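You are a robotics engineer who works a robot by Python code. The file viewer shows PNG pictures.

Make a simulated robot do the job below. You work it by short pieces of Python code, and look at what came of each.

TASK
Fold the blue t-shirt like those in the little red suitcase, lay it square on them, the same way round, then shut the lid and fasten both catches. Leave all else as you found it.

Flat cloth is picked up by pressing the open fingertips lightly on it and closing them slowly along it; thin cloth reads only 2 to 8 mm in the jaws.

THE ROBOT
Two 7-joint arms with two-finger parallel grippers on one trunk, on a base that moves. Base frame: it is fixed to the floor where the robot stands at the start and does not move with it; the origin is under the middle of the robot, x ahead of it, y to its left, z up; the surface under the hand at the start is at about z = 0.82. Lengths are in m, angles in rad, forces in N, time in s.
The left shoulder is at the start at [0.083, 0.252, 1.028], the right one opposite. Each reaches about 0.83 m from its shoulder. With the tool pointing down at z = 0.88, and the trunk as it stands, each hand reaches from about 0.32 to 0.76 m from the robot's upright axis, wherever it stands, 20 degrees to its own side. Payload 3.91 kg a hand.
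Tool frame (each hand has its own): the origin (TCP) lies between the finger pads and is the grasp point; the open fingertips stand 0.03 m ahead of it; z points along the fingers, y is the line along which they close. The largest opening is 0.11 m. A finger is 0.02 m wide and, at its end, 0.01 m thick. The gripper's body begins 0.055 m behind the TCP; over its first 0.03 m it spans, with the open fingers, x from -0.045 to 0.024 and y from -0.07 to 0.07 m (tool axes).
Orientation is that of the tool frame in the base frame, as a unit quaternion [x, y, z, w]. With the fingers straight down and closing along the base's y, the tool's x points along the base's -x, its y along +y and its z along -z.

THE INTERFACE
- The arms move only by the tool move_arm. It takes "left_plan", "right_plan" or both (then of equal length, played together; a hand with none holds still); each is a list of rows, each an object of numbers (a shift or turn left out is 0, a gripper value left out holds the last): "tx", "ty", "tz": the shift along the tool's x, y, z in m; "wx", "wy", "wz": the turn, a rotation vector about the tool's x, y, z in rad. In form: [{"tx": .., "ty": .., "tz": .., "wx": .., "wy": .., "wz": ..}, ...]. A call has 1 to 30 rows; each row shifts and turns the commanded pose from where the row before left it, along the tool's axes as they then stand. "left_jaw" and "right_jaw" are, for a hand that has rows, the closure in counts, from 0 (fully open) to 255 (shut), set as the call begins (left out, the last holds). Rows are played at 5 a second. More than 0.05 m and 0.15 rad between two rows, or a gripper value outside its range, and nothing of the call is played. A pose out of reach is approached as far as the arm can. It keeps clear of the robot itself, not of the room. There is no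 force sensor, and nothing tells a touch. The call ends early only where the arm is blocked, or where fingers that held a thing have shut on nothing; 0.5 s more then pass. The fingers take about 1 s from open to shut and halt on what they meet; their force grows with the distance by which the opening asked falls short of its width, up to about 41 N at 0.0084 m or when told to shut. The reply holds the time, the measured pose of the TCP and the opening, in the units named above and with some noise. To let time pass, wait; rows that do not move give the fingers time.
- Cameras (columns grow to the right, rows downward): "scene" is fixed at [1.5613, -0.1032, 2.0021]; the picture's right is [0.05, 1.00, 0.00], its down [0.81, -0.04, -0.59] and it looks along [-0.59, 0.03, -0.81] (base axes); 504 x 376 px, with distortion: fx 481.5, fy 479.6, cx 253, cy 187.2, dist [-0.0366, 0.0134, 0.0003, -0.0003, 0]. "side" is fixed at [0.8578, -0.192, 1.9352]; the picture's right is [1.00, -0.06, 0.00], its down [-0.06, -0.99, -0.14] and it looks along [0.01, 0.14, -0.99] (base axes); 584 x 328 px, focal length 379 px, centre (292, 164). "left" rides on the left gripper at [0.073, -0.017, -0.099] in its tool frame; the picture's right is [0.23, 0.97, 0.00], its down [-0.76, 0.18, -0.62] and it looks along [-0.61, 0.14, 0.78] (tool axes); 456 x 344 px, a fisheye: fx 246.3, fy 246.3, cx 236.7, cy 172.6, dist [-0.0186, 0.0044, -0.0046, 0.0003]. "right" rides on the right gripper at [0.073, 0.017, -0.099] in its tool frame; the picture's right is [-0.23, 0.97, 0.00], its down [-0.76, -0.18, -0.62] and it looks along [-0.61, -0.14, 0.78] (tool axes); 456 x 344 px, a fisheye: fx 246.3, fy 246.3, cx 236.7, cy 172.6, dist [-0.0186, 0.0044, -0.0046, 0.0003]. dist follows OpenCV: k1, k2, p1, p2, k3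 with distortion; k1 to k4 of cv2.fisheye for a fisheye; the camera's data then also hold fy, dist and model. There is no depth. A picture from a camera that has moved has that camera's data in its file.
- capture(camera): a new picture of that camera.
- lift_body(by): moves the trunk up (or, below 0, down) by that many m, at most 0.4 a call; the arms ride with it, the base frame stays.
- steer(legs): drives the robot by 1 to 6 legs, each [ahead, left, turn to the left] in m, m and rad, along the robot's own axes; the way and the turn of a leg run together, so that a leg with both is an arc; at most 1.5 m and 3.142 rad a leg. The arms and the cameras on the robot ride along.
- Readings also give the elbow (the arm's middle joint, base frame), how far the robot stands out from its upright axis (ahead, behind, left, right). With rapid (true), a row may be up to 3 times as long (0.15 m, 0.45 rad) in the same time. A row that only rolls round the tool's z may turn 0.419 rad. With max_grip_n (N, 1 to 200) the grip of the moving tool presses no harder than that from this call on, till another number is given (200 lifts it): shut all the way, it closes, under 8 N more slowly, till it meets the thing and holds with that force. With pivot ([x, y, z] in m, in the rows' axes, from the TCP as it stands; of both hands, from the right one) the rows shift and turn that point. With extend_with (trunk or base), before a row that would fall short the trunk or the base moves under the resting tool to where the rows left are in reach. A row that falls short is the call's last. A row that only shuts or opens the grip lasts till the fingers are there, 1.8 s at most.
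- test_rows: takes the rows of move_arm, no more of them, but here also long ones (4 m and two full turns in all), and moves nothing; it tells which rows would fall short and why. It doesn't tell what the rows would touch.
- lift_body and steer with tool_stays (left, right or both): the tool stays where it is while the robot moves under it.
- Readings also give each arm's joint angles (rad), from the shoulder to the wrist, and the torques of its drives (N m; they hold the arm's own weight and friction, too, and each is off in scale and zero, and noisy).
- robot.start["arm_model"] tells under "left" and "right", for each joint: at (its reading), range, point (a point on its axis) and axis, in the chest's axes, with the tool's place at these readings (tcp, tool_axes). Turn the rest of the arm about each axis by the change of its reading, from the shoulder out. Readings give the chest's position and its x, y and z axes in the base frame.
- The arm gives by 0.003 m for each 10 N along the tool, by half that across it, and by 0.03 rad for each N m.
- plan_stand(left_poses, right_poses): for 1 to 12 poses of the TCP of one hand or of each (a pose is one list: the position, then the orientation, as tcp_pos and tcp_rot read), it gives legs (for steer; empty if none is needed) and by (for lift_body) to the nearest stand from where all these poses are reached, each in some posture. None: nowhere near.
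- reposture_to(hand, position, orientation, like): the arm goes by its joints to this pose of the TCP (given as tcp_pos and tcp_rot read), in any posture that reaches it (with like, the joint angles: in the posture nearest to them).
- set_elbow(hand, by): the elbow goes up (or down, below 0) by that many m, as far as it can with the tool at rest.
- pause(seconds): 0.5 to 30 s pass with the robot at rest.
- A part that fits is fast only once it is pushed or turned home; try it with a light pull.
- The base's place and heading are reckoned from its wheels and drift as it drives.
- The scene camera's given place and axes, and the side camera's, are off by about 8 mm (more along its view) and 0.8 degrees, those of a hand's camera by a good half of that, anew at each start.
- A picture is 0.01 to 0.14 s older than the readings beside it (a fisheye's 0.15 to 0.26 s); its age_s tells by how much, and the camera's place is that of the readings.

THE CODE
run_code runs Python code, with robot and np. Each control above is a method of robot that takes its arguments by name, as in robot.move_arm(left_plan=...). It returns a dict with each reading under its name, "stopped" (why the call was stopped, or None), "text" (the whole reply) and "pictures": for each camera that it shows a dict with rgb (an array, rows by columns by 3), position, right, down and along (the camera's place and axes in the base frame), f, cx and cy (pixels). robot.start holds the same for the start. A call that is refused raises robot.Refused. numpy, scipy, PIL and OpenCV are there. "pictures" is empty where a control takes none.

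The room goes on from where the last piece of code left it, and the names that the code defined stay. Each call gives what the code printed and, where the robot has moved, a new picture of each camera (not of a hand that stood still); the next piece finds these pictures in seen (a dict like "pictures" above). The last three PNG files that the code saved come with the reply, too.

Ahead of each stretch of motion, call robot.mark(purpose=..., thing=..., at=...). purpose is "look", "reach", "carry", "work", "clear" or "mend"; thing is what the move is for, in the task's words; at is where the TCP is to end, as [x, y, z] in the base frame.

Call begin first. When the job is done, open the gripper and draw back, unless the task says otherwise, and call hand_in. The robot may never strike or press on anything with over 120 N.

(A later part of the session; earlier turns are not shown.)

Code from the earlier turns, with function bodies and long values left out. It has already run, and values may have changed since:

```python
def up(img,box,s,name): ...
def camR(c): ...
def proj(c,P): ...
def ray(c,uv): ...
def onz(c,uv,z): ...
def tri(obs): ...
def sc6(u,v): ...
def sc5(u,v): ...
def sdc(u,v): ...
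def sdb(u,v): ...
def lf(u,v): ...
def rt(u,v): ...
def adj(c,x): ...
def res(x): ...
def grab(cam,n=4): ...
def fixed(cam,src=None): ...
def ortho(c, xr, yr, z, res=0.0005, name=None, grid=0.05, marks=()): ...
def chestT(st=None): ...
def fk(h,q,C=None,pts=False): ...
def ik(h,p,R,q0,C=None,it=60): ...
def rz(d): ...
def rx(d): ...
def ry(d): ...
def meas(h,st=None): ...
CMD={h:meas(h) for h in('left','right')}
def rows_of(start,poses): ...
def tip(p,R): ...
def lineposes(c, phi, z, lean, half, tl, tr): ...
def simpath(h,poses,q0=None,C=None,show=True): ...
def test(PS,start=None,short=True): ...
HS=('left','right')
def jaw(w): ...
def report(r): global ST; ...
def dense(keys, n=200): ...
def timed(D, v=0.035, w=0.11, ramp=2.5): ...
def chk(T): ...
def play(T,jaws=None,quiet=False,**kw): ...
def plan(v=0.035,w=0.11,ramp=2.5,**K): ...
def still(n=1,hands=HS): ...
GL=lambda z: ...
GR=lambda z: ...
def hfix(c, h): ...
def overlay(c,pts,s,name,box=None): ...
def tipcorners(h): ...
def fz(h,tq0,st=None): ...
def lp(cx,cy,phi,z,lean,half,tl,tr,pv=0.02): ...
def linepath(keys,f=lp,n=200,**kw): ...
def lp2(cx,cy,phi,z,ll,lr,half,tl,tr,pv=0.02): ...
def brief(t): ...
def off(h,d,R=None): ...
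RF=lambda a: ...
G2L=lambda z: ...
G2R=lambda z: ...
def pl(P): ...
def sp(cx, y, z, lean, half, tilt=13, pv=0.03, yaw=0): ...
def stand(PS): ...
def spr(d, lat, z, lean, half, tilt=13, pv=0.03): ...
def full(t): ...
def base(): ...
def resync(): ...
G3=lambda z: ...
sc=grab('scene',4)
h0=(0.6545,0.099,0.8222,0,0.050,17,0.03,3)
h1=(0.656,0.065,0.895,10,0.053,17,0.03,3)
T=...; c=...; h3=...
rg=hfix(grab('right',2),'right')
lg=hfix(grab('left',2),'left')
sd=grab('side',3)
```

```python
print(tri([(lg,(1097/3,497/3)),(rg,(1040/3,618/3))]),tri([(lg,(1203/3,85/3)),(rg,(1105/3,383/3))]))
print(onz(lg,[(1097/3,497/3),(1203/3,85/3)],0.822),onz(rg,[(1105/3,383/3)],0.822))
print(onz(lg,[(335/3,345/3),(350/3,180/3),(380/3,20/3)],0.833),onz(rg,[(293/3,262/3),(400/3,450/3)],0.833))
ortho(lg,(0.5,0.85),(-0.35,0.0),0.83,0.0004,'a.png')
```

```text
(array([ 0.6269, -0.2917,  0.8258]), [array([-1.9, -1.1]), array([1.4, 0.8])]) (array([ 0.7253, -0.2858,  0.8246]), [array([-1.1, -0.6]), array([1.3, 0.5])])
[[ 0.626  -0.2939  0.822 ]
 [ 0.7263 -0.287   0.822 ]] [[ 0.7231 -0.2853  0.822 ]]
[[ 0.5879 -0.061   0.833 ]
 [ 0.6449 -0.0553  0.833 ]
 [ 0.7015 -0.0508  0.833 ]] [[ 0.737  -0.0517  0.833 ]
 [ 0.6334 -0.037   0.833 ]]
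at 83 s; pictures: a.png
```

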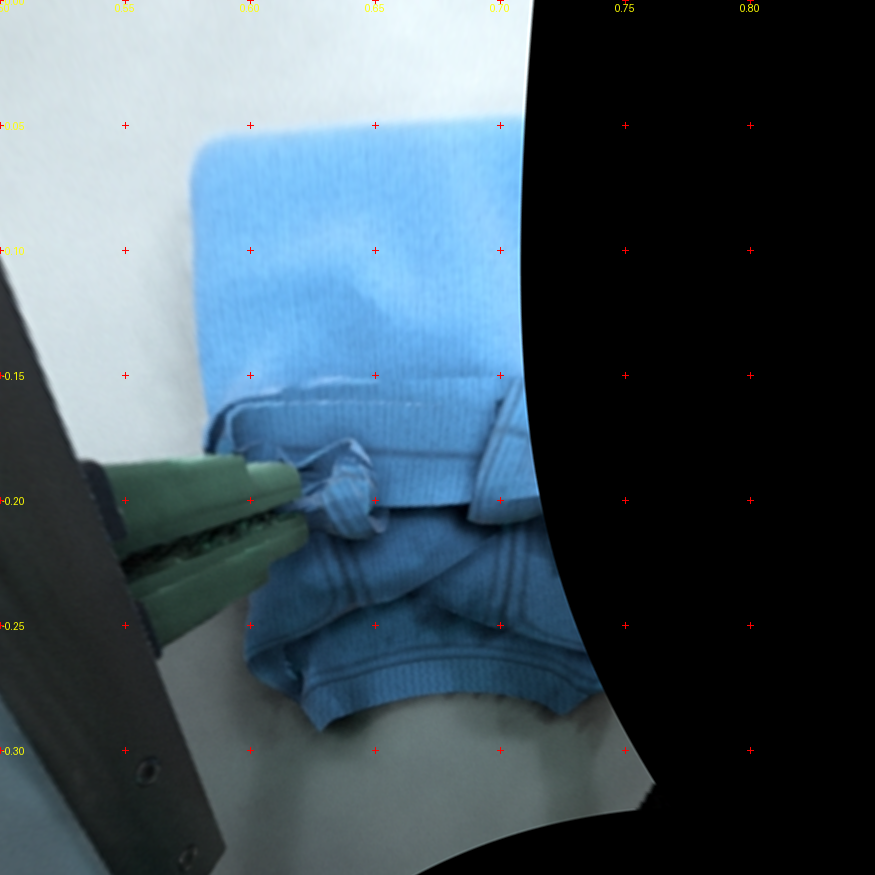

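```python
h4=(0.6717,-0.224,0.853,22,0.053,15,0.03,3)
T=linepath([h3,h4],f=sp,v=0.008,ramp=1)
c=chk(T); print(c[:200])
if 'every row' in c:
    r=play(T,quiet=True)
    T=linepath([h4,(0.672,-0.232,0.885,16,0.053,15,0.03,3),(0.668,-0.17,0.925,2,0.053,15,0.03,3),(0.663,-0.075,0.895,-16,0.052,15,0.03,3)],f=sp,v=0.025,ramp=2)
    T={h:[CMD[h]]*2+T[h] for h in HS}
    c=chk(T); print(len(T['left']),c[:300])
    if 'every row' in c:
        robot.mark(purpose='reach',thing='blue t-shirt',at=[0.663,-0.07,0.855])
        r=play(T,{'left':jaw(0.034),'right':jaw(0.034)})
        rg=hfix(grab('right',2),'right'); lg=hfix(grab('left',2),'left'); sd=grab('side',3)
        overlay(rg,[],3,'a.png'); overlay(lg,[],3,'b.png'); ortho(sd,(0.45,0.85),(-0.4,0.1),0.835,0.0005,'c.png')
```

```text
every row is in reach
14 every row is in reach
left tip [ 0.6111 -0.0772  0.8952] err [-0.0001  0.0005  0.0001] [ 0.001 -0.004  0.001] open 0.0342 tq [14.26, 0.23, 9.53, -1.94, 0.32, -0.12, -0.18]
right tip [ 0.7155 -0.0723  0.8949] err [ 0.0006  0.0001 -0.0002] [-0.003  0.003  0.001] open 0.0342 tq [18.39, -1.84, 7.36, 0.32, 0.19, 0.23, -0.03]
t 87.6 chest [0.6705, -0.5299, 0.9817]
at 88 s; pictures: scene, right, left, side, a.png, b.png, c.png
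```

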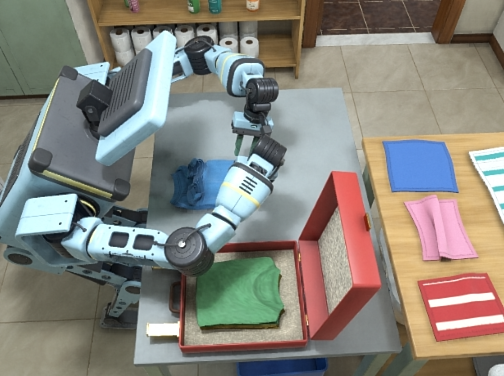

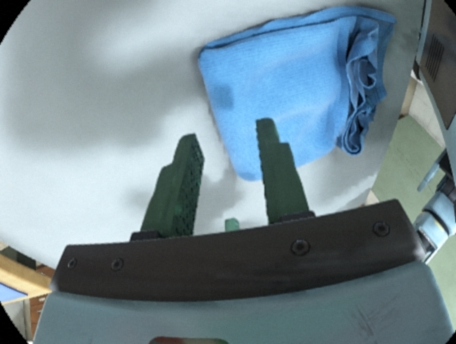

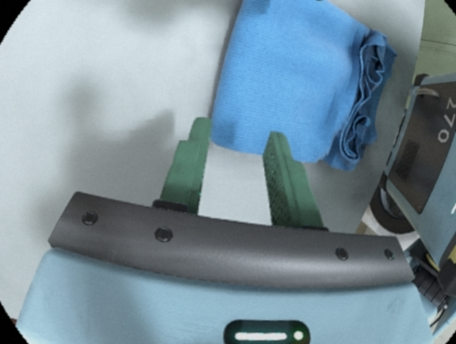

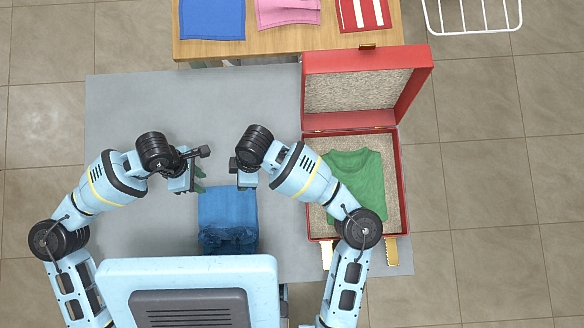

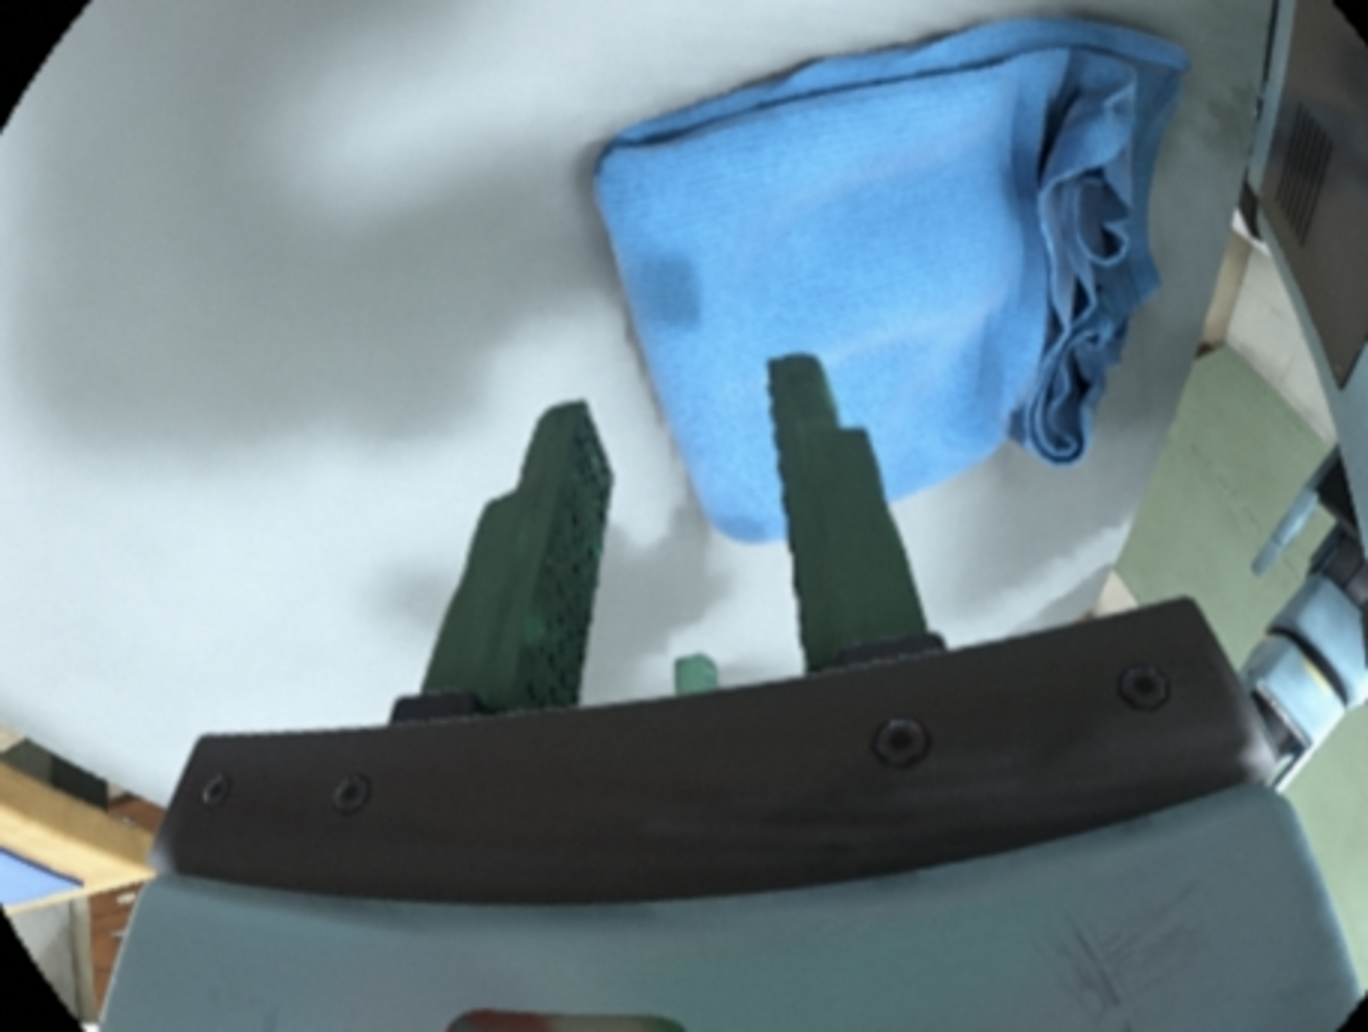

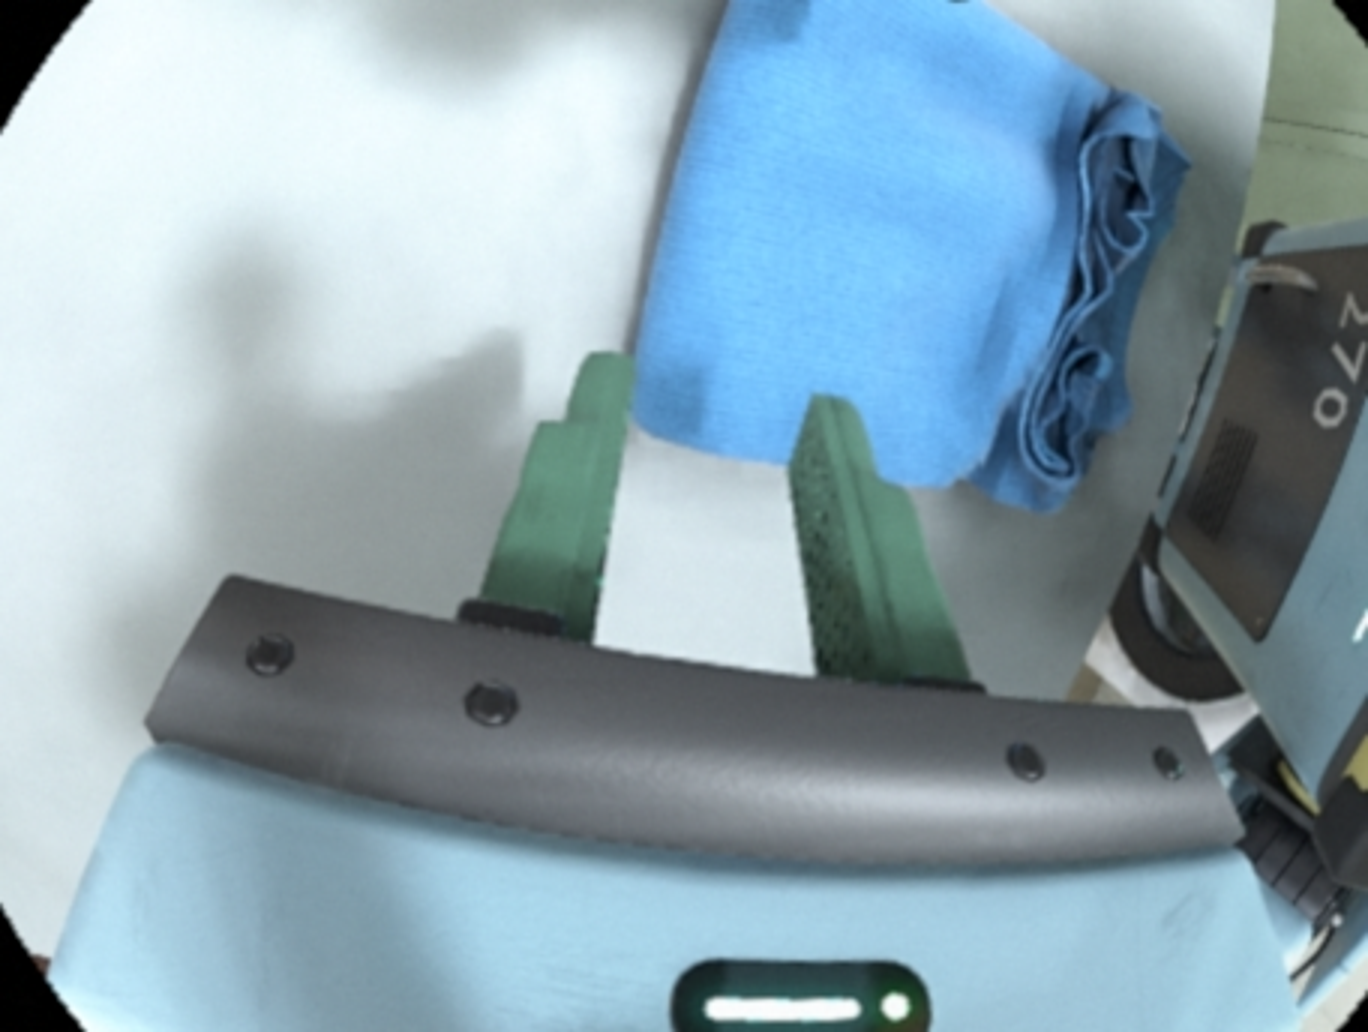

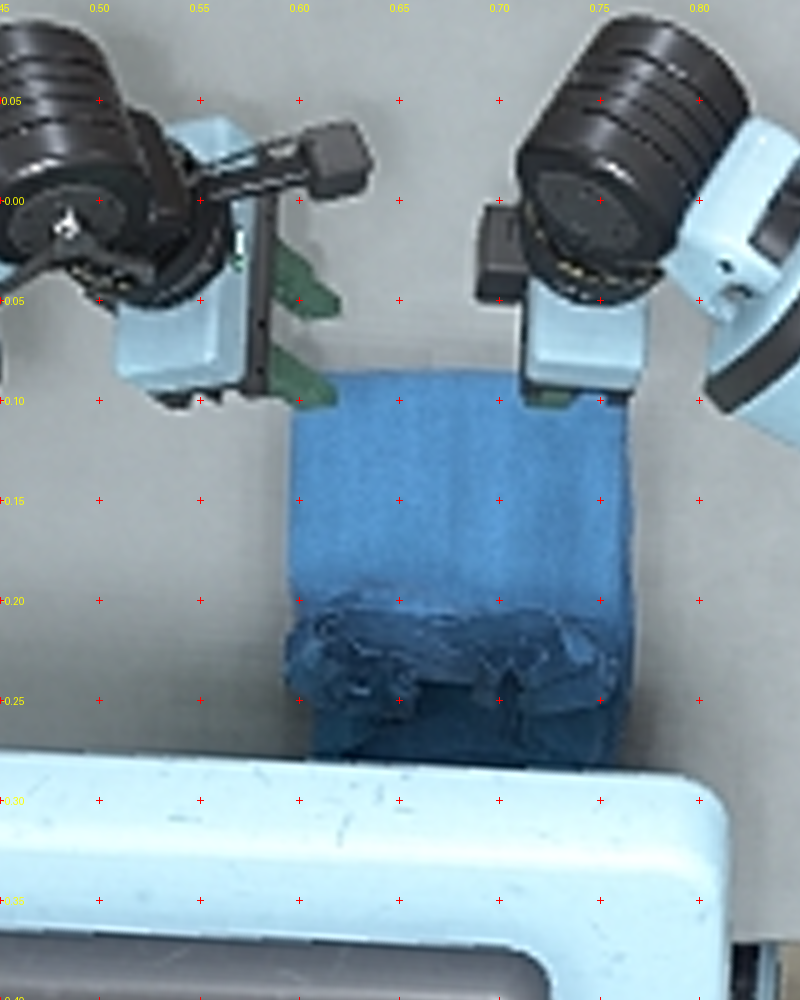

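```python
sc=grab('scene',4)
overlay(rg,[],8,'a.png',box=(300,0,420,170)); overlay(lg,[],8,'b.png',box=(300,15,420,185)); overlay(sc,[],10,'c.png',box=(160,145,260,220))
```

```text
at 88 s; pictures: a.png, b.png, c.png
```

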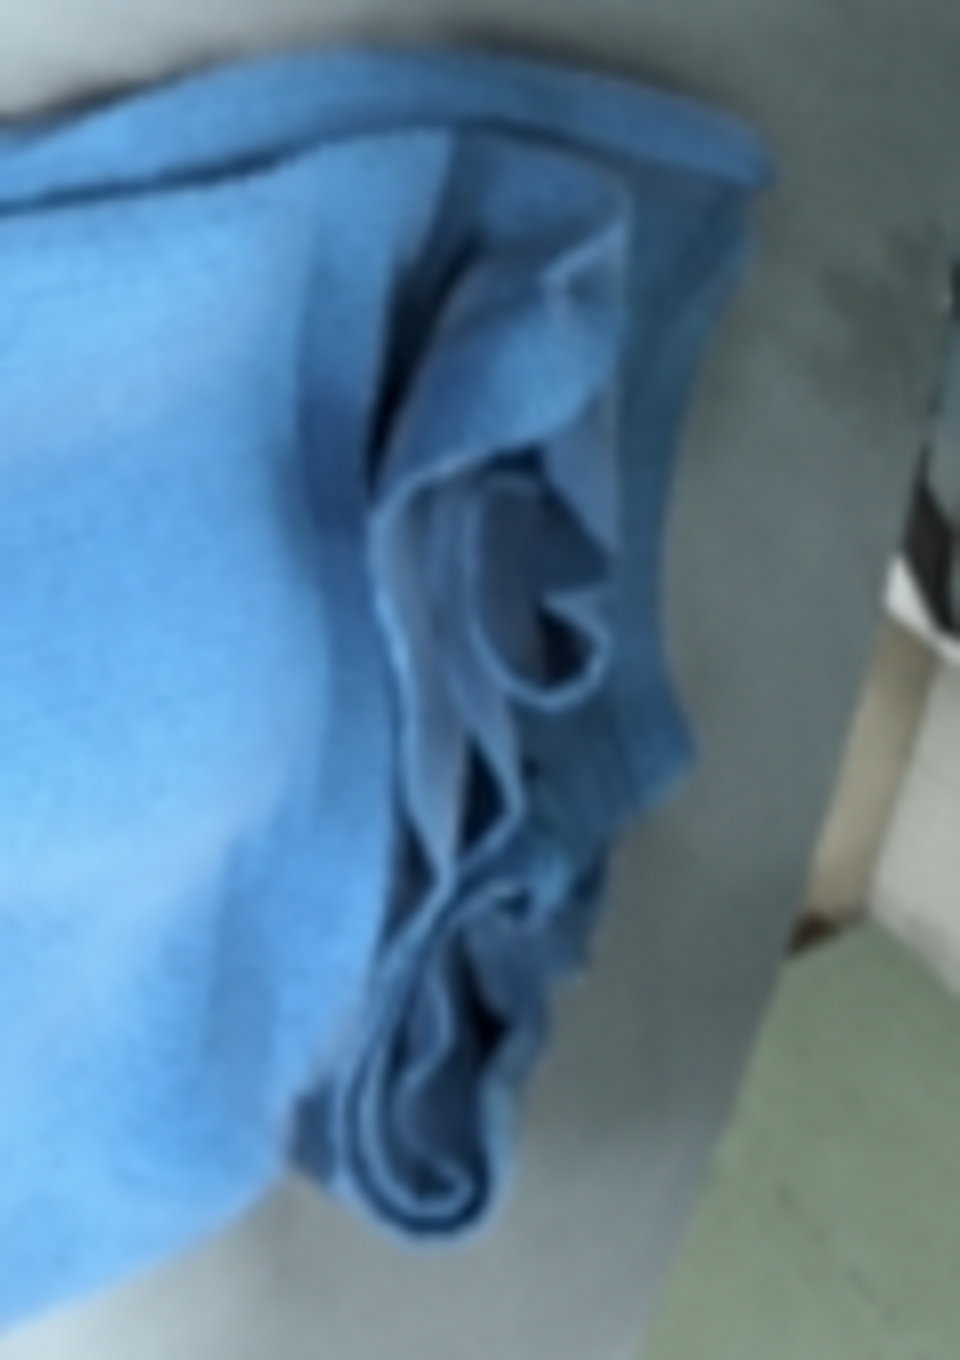

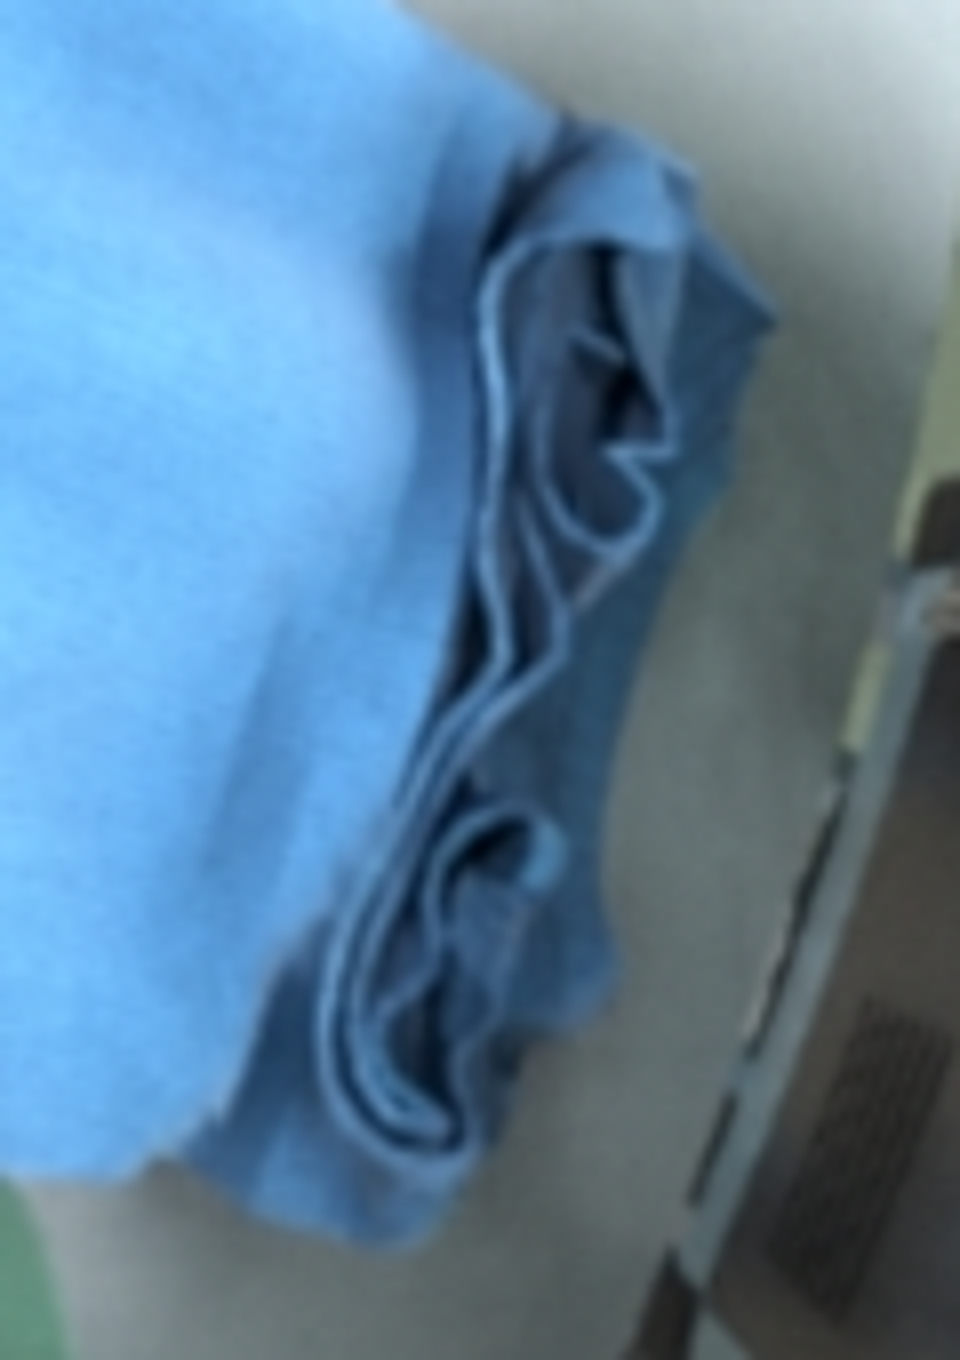

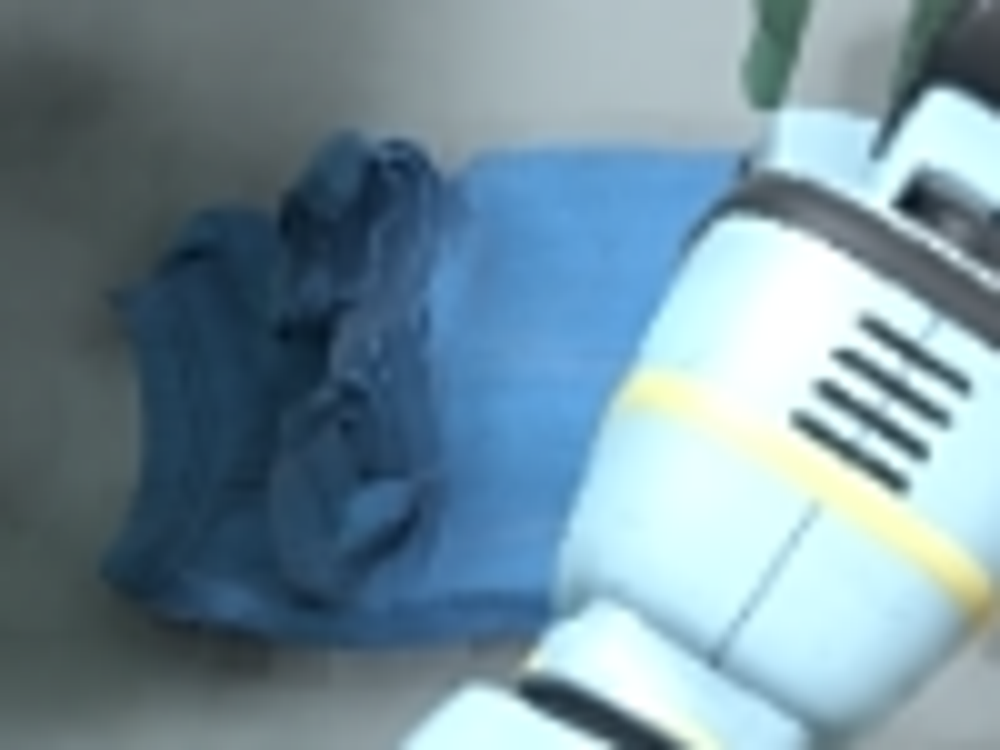

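```python
R8=lambda u,v:(rg,(300+u/8,v/8)); L8=lambda u,v:(lg,(300+u/8,15+v/8))
for a,b in((R8(545,603),L8(610,452)),(R8(450,870),L8(505,665)),(R8(520,810),L8(565,640)),(R8(375,530),L8(485,300)),(R8(435,1240),L8(430,1170)),(R8(340,1120),L8(325,1020)),(R8(520,885),L8(520,815)),(R8(693,760),L8(618,975)),(R8(555,280),L8(665,170))):
    print(tri([a,b]))
print(onz(lg,[(637/3,330/3),(680/3,170/3),(728/3,5/3)],0.83),onz(rg,[(597/3,180/3),(640/3,330/3),(700/3,500/3)],0.83))
```

```text
(array([ 0.7012, -0.2139,  0.8613]), [array([0.3, 0.2]), array([-0.2, -0.3])])
(array([ 0.6684, -0.2012,  0.8656]), [array([0.4, 0.3]), array([-0.4, -0.4])])
(array([ 0.6749, -0.2109,  0.8659]), [array([0.1, 0.2]), array([-0.1, -0.2])])
(array([ 0.7118, -0.1917,  0.8543]), [array([0.1, 0.1]), array([-0.1, -0.2])])
(array([ 0.6078, -0.2058,  0.8762]), [array([1.5, 0.8]), array([-1.7, -1.1])])
(array([ 0.6189, -0.1985,  0.8582]), [array([0.9, 0.5]), array([-1. , -0.7])])
(array([ 0.6524, -0.2236,  0.8574]), [array([-0. ,  0.2]), array([ 0.1, -0.2])])
(array([ 0.6359, -0.2926,  0.8313]), [array([0.5, 0.4]), array([-0.4, -0.5])])
(array([ 0.7414, -0.2116,  0.8594]), [array([1.2, 0.4]), array([-0.9, -0.5])])
[[ 0.6153 -0.0744  0.83  ]
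 [ 0.6623 -0.0743  0.83  ]
 [ 0.7135 -0.0738  0.83  ]] [[ 0.7404 -0.0742  0.83  ]
 [ 0.6915 -0.0734  0.83  ]
 [ 0.6113 -0.076   0.83  ]]
at 88 s; pictures: none, as the robot has not moved
```

```python
s0=(0.663,-0.075,0.895,-16,0.052,15,0.03,3)
keys=[s0,(0.667,-0.135,0.872,4,0.047,15,0.03,3),(0.669,-0.168,0.858,10,0.047,15,0.03,3),(0.671,-0.203,0.862,10,0.047,15,0.03,3),(0.672,-0.228,0.852,10,0.047,15,0.03,3),(0.673,-0.240,0.836,10,0.047,15,0.03,3)]
A=linepath(keys,f=sp,v=0.014,w=0.09,ramp=1.5)
s1=(0.664,-0.085,0.885,-16,0.052,15,0.03,3)
B=linepath([keys[-1],(0.673,-0.240,0.875,8,0.048,15,0.03,3),(0.668,-0.17,0.91,-4,0.05,15,0.03,3),s1],f=sp,v=0.028,ramp=2)
T={h:A[h]+[A[h][-1]]+B[h] for h in HS}
c=chk(T); print(len(T['left']),c[:300])
if 'every row' in c:
    robot.mark(purpose='mend',thing='blue t-shirt',at=[0.673,-0.245,0.865])
    r=play(T)
    rg=hfix(grab('right',2),'right'); lg=hfix(grab('left',2),'left'); sd=grab('side',3)
    overlay(rg,[],4,'a.png',box=(150,0,456,240)); overlay(lg,[],4,'b.png',box=(150,0,456,240)); ortho(sd,(0.45,0.85),(-0.4,0.1),0.835,0.0005,'c.png')
```

```text
27 every row is in reach
left tip [ 0.6132 -0.0884  0.8853] err [ 0.0011 -0.0006  0.0002] [-0.    -0.001 -0.004] open 0.0342 tq [14.07, 1.56, 9.32, -1.3, 0.2, -0.36, -0.05]
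right tip [ 0.7168 -0.0824  0.8858] err [ 0.0009 -0.      0.0007] [-0.003  0.003 -0.001] open 0.0342 tq [17.23, -2.07, 7.67, 0.0, 0.21, 0.1, -0.08]
t 93.4 chest [0.6706, -0.5301, 0.9819]
at 93 s; pictures: scene, right, left, side, a.png, b.png, c.png
```

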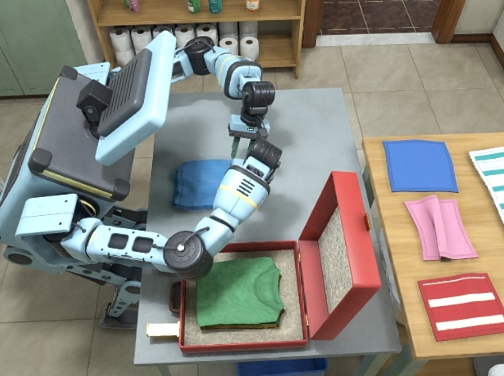

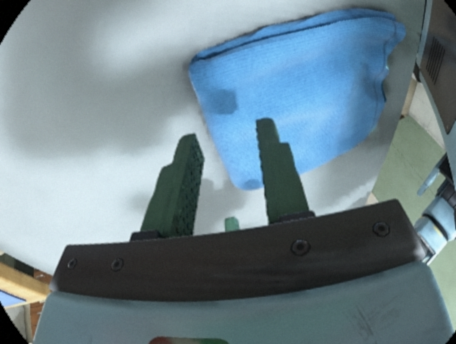

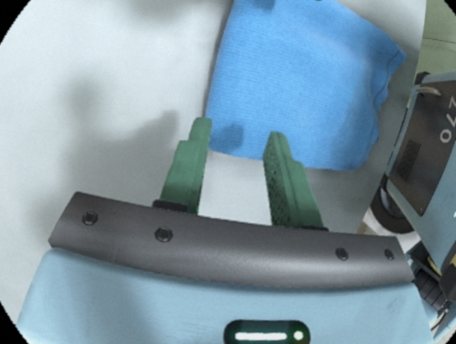

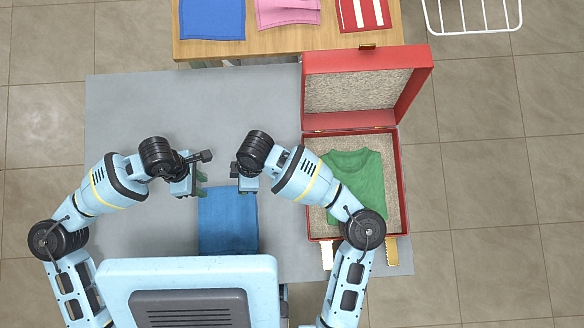

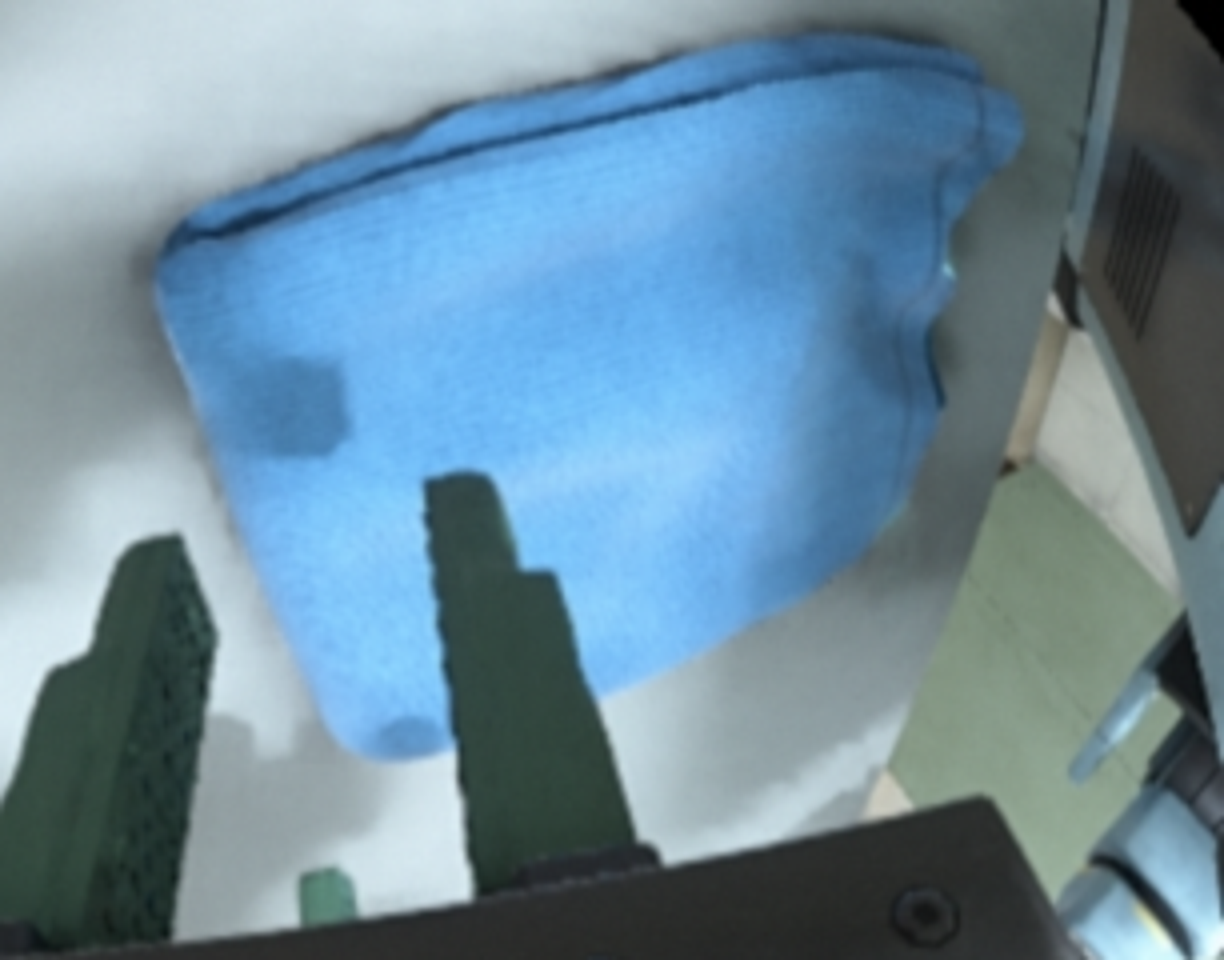

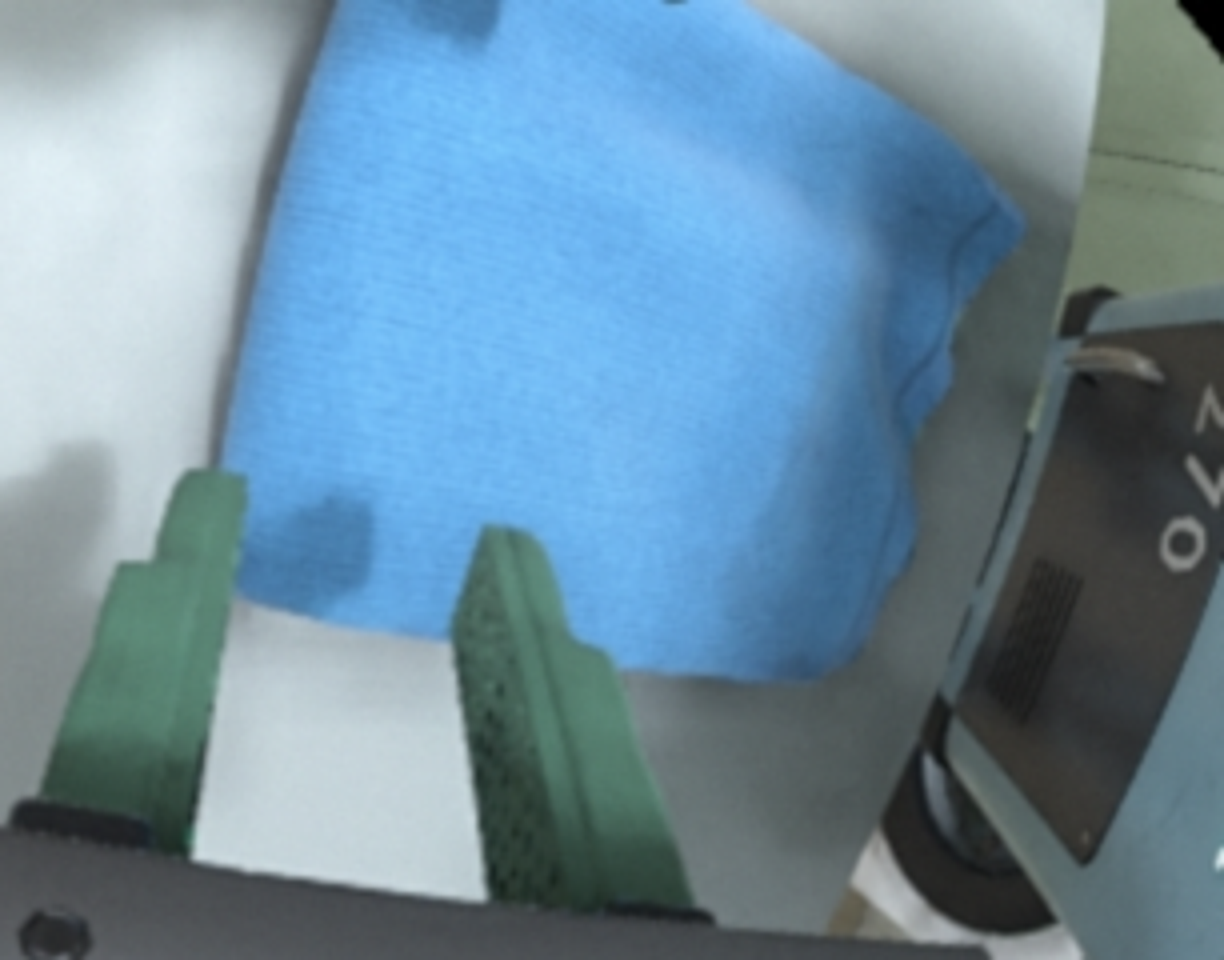

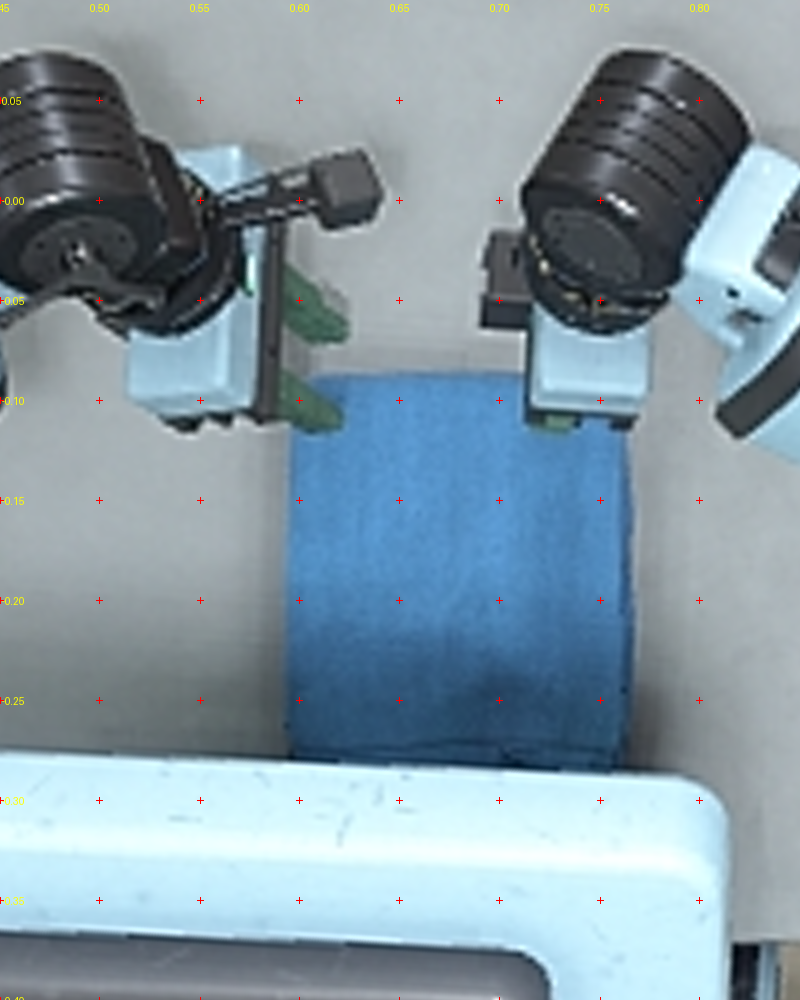

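```python
robot.mark(purpose='reach',thing='blue t-shirt',at=[0.667,-0.083,0.855])
g4=lambda z:(0.667,-0.089,z,-13,0.050,15,0.03,1.5)
T=linepath([s1,g4(0.855),g4(0.8262)],f=sp,v=0.014,ramp=2)
c=chk(T); print(len(T['left']),c[:300])
if 'every row' in c:
    r=play(T)
    rg=hfix(grab('right',2),'right'); lg=hfix(grab('left',2),'left')
    overlay(rg,[],5,'a.png',box=(130,50,370,240)); overlay(lg,[],5,'b.png',box=(130,20,370,220))
```

```text
7 every row is in reach
left tip [ 0.6178 -0.0906  0.8268] err [ 0.0007 -0.0003  0.0006] [-0.    -0.004 -0.003] open 0.0342 tq [13.3, 0.1, 9.34, -1.41, 0.13, -0.23, -0.13]
right tip [ 0.7175 -0.0883  0.8274] err [ 0.0005 -0.0006  0.0012] [-0.    -0.001 -0.002] open 0.0342 tq [16.62, -1.72, 7.73, 0.0, 0.14, 0.13, -0.09]
t 95.2 chest [0.6706, -0.5301, 0.9819]
at 96 s; pictures: scene, right, left, side, a.png, b.png
```

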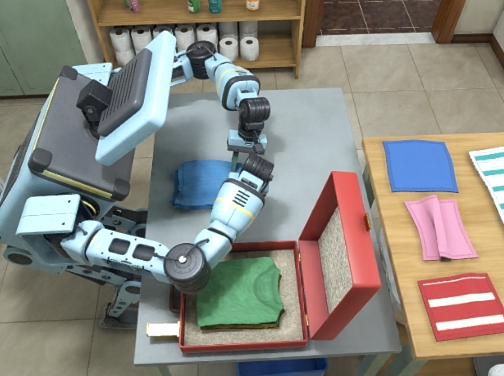

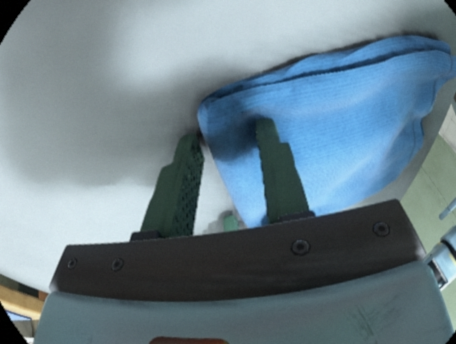

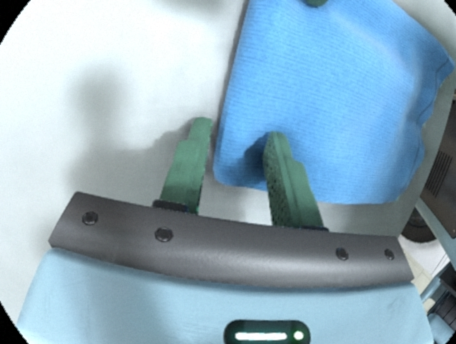

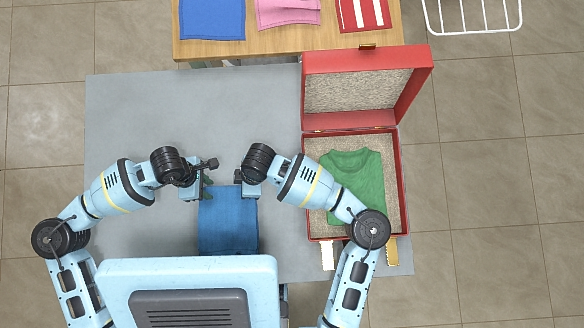

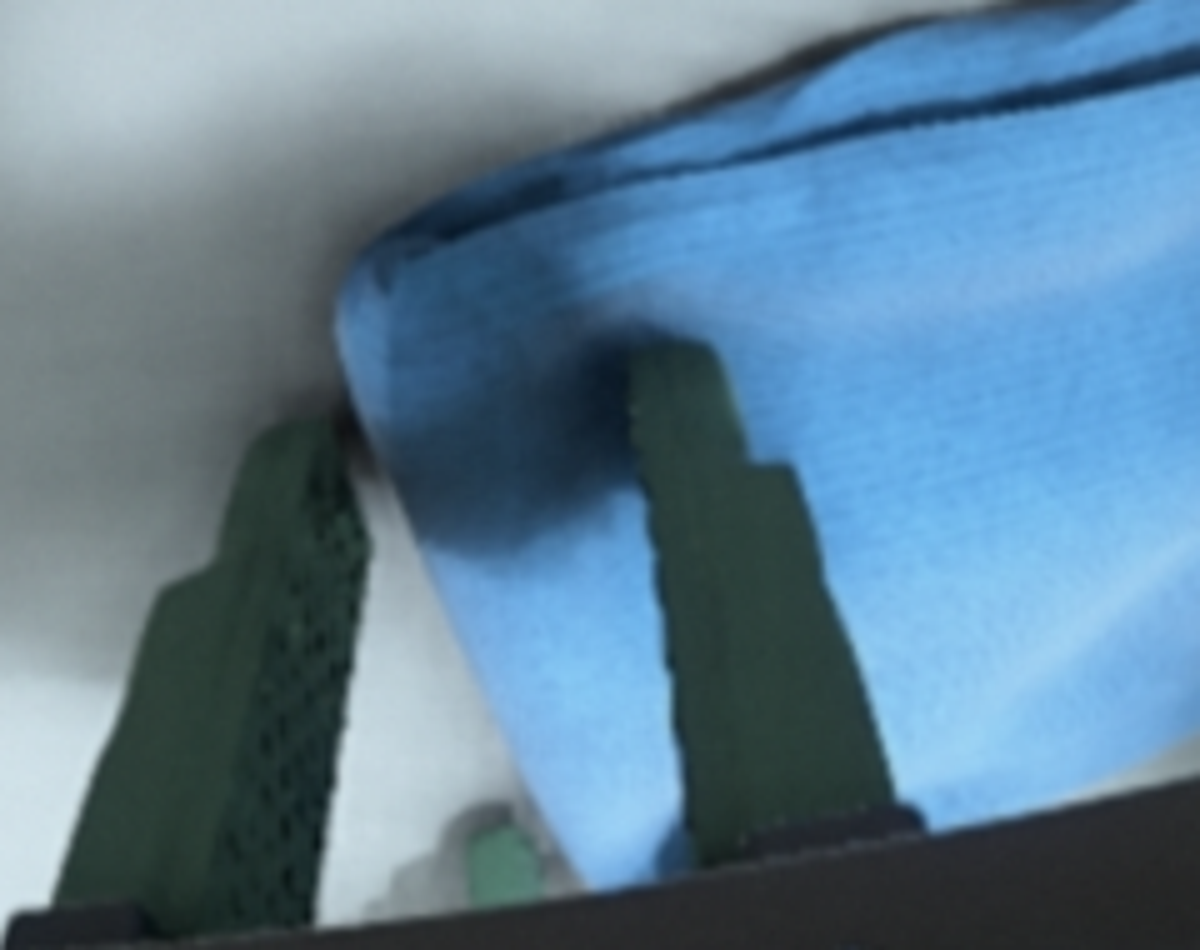

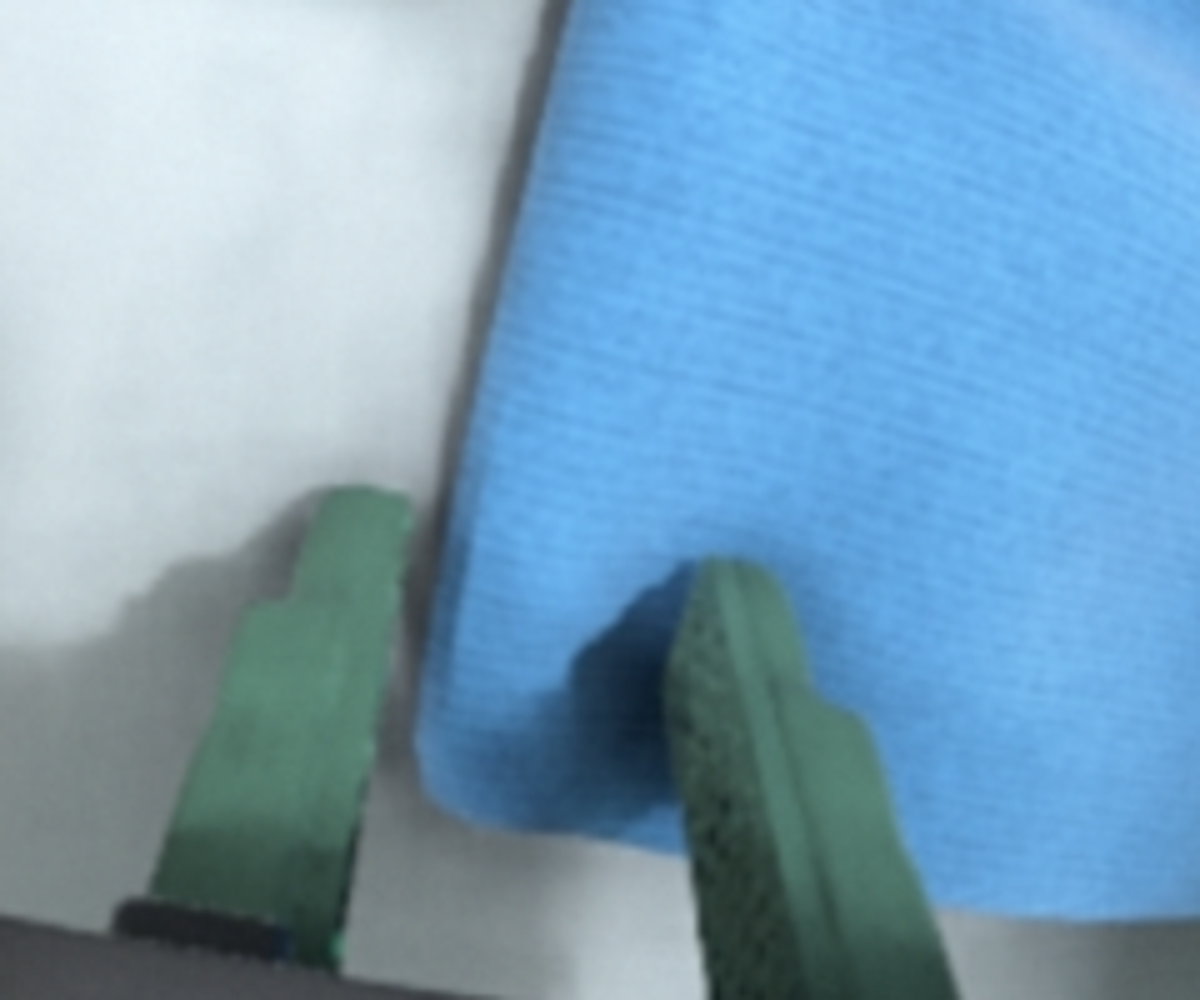

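```python
P=sp(*g4(0.8245))
r=play({'left':[P[0]]+[P[0]]*3,'right':[P[1]]+[P[1]]*3},{'left':255,'right':255},max_grip_n=7.5)
rg=hfix(grab('right',2),'right'); lg=hfix(grab('left',2),'left')
overlay(rg,[],5,'a.png',box=(130,50,370,240)); overlay(lg,[],5,'b.png',box=(130,20,370,220))
```

```text
left tip [ 0.6182 -0.0902  0.8266] err [0.0012 0.0001 0.0021] [-0.001  0.002 -0.002] open 0.0164 tq [12.29, 1.53, 8.4, -0.78, 0.02, -0.08, -0.11]
right tip [ 0.7177 -0.0883  0.8264] err [ 0.0007 -0.0005  0.0019] [-0.005  0.001 -0.004] open 0.017 tq [16.28, -1.68, 7.12, 0.56, 0.04, 0.04, -0.08]
t 102.0 chest [0.6708, -0.5302, 0.982]
at 103 s; pictures: scene, right, left, side, a.png, b.png
```

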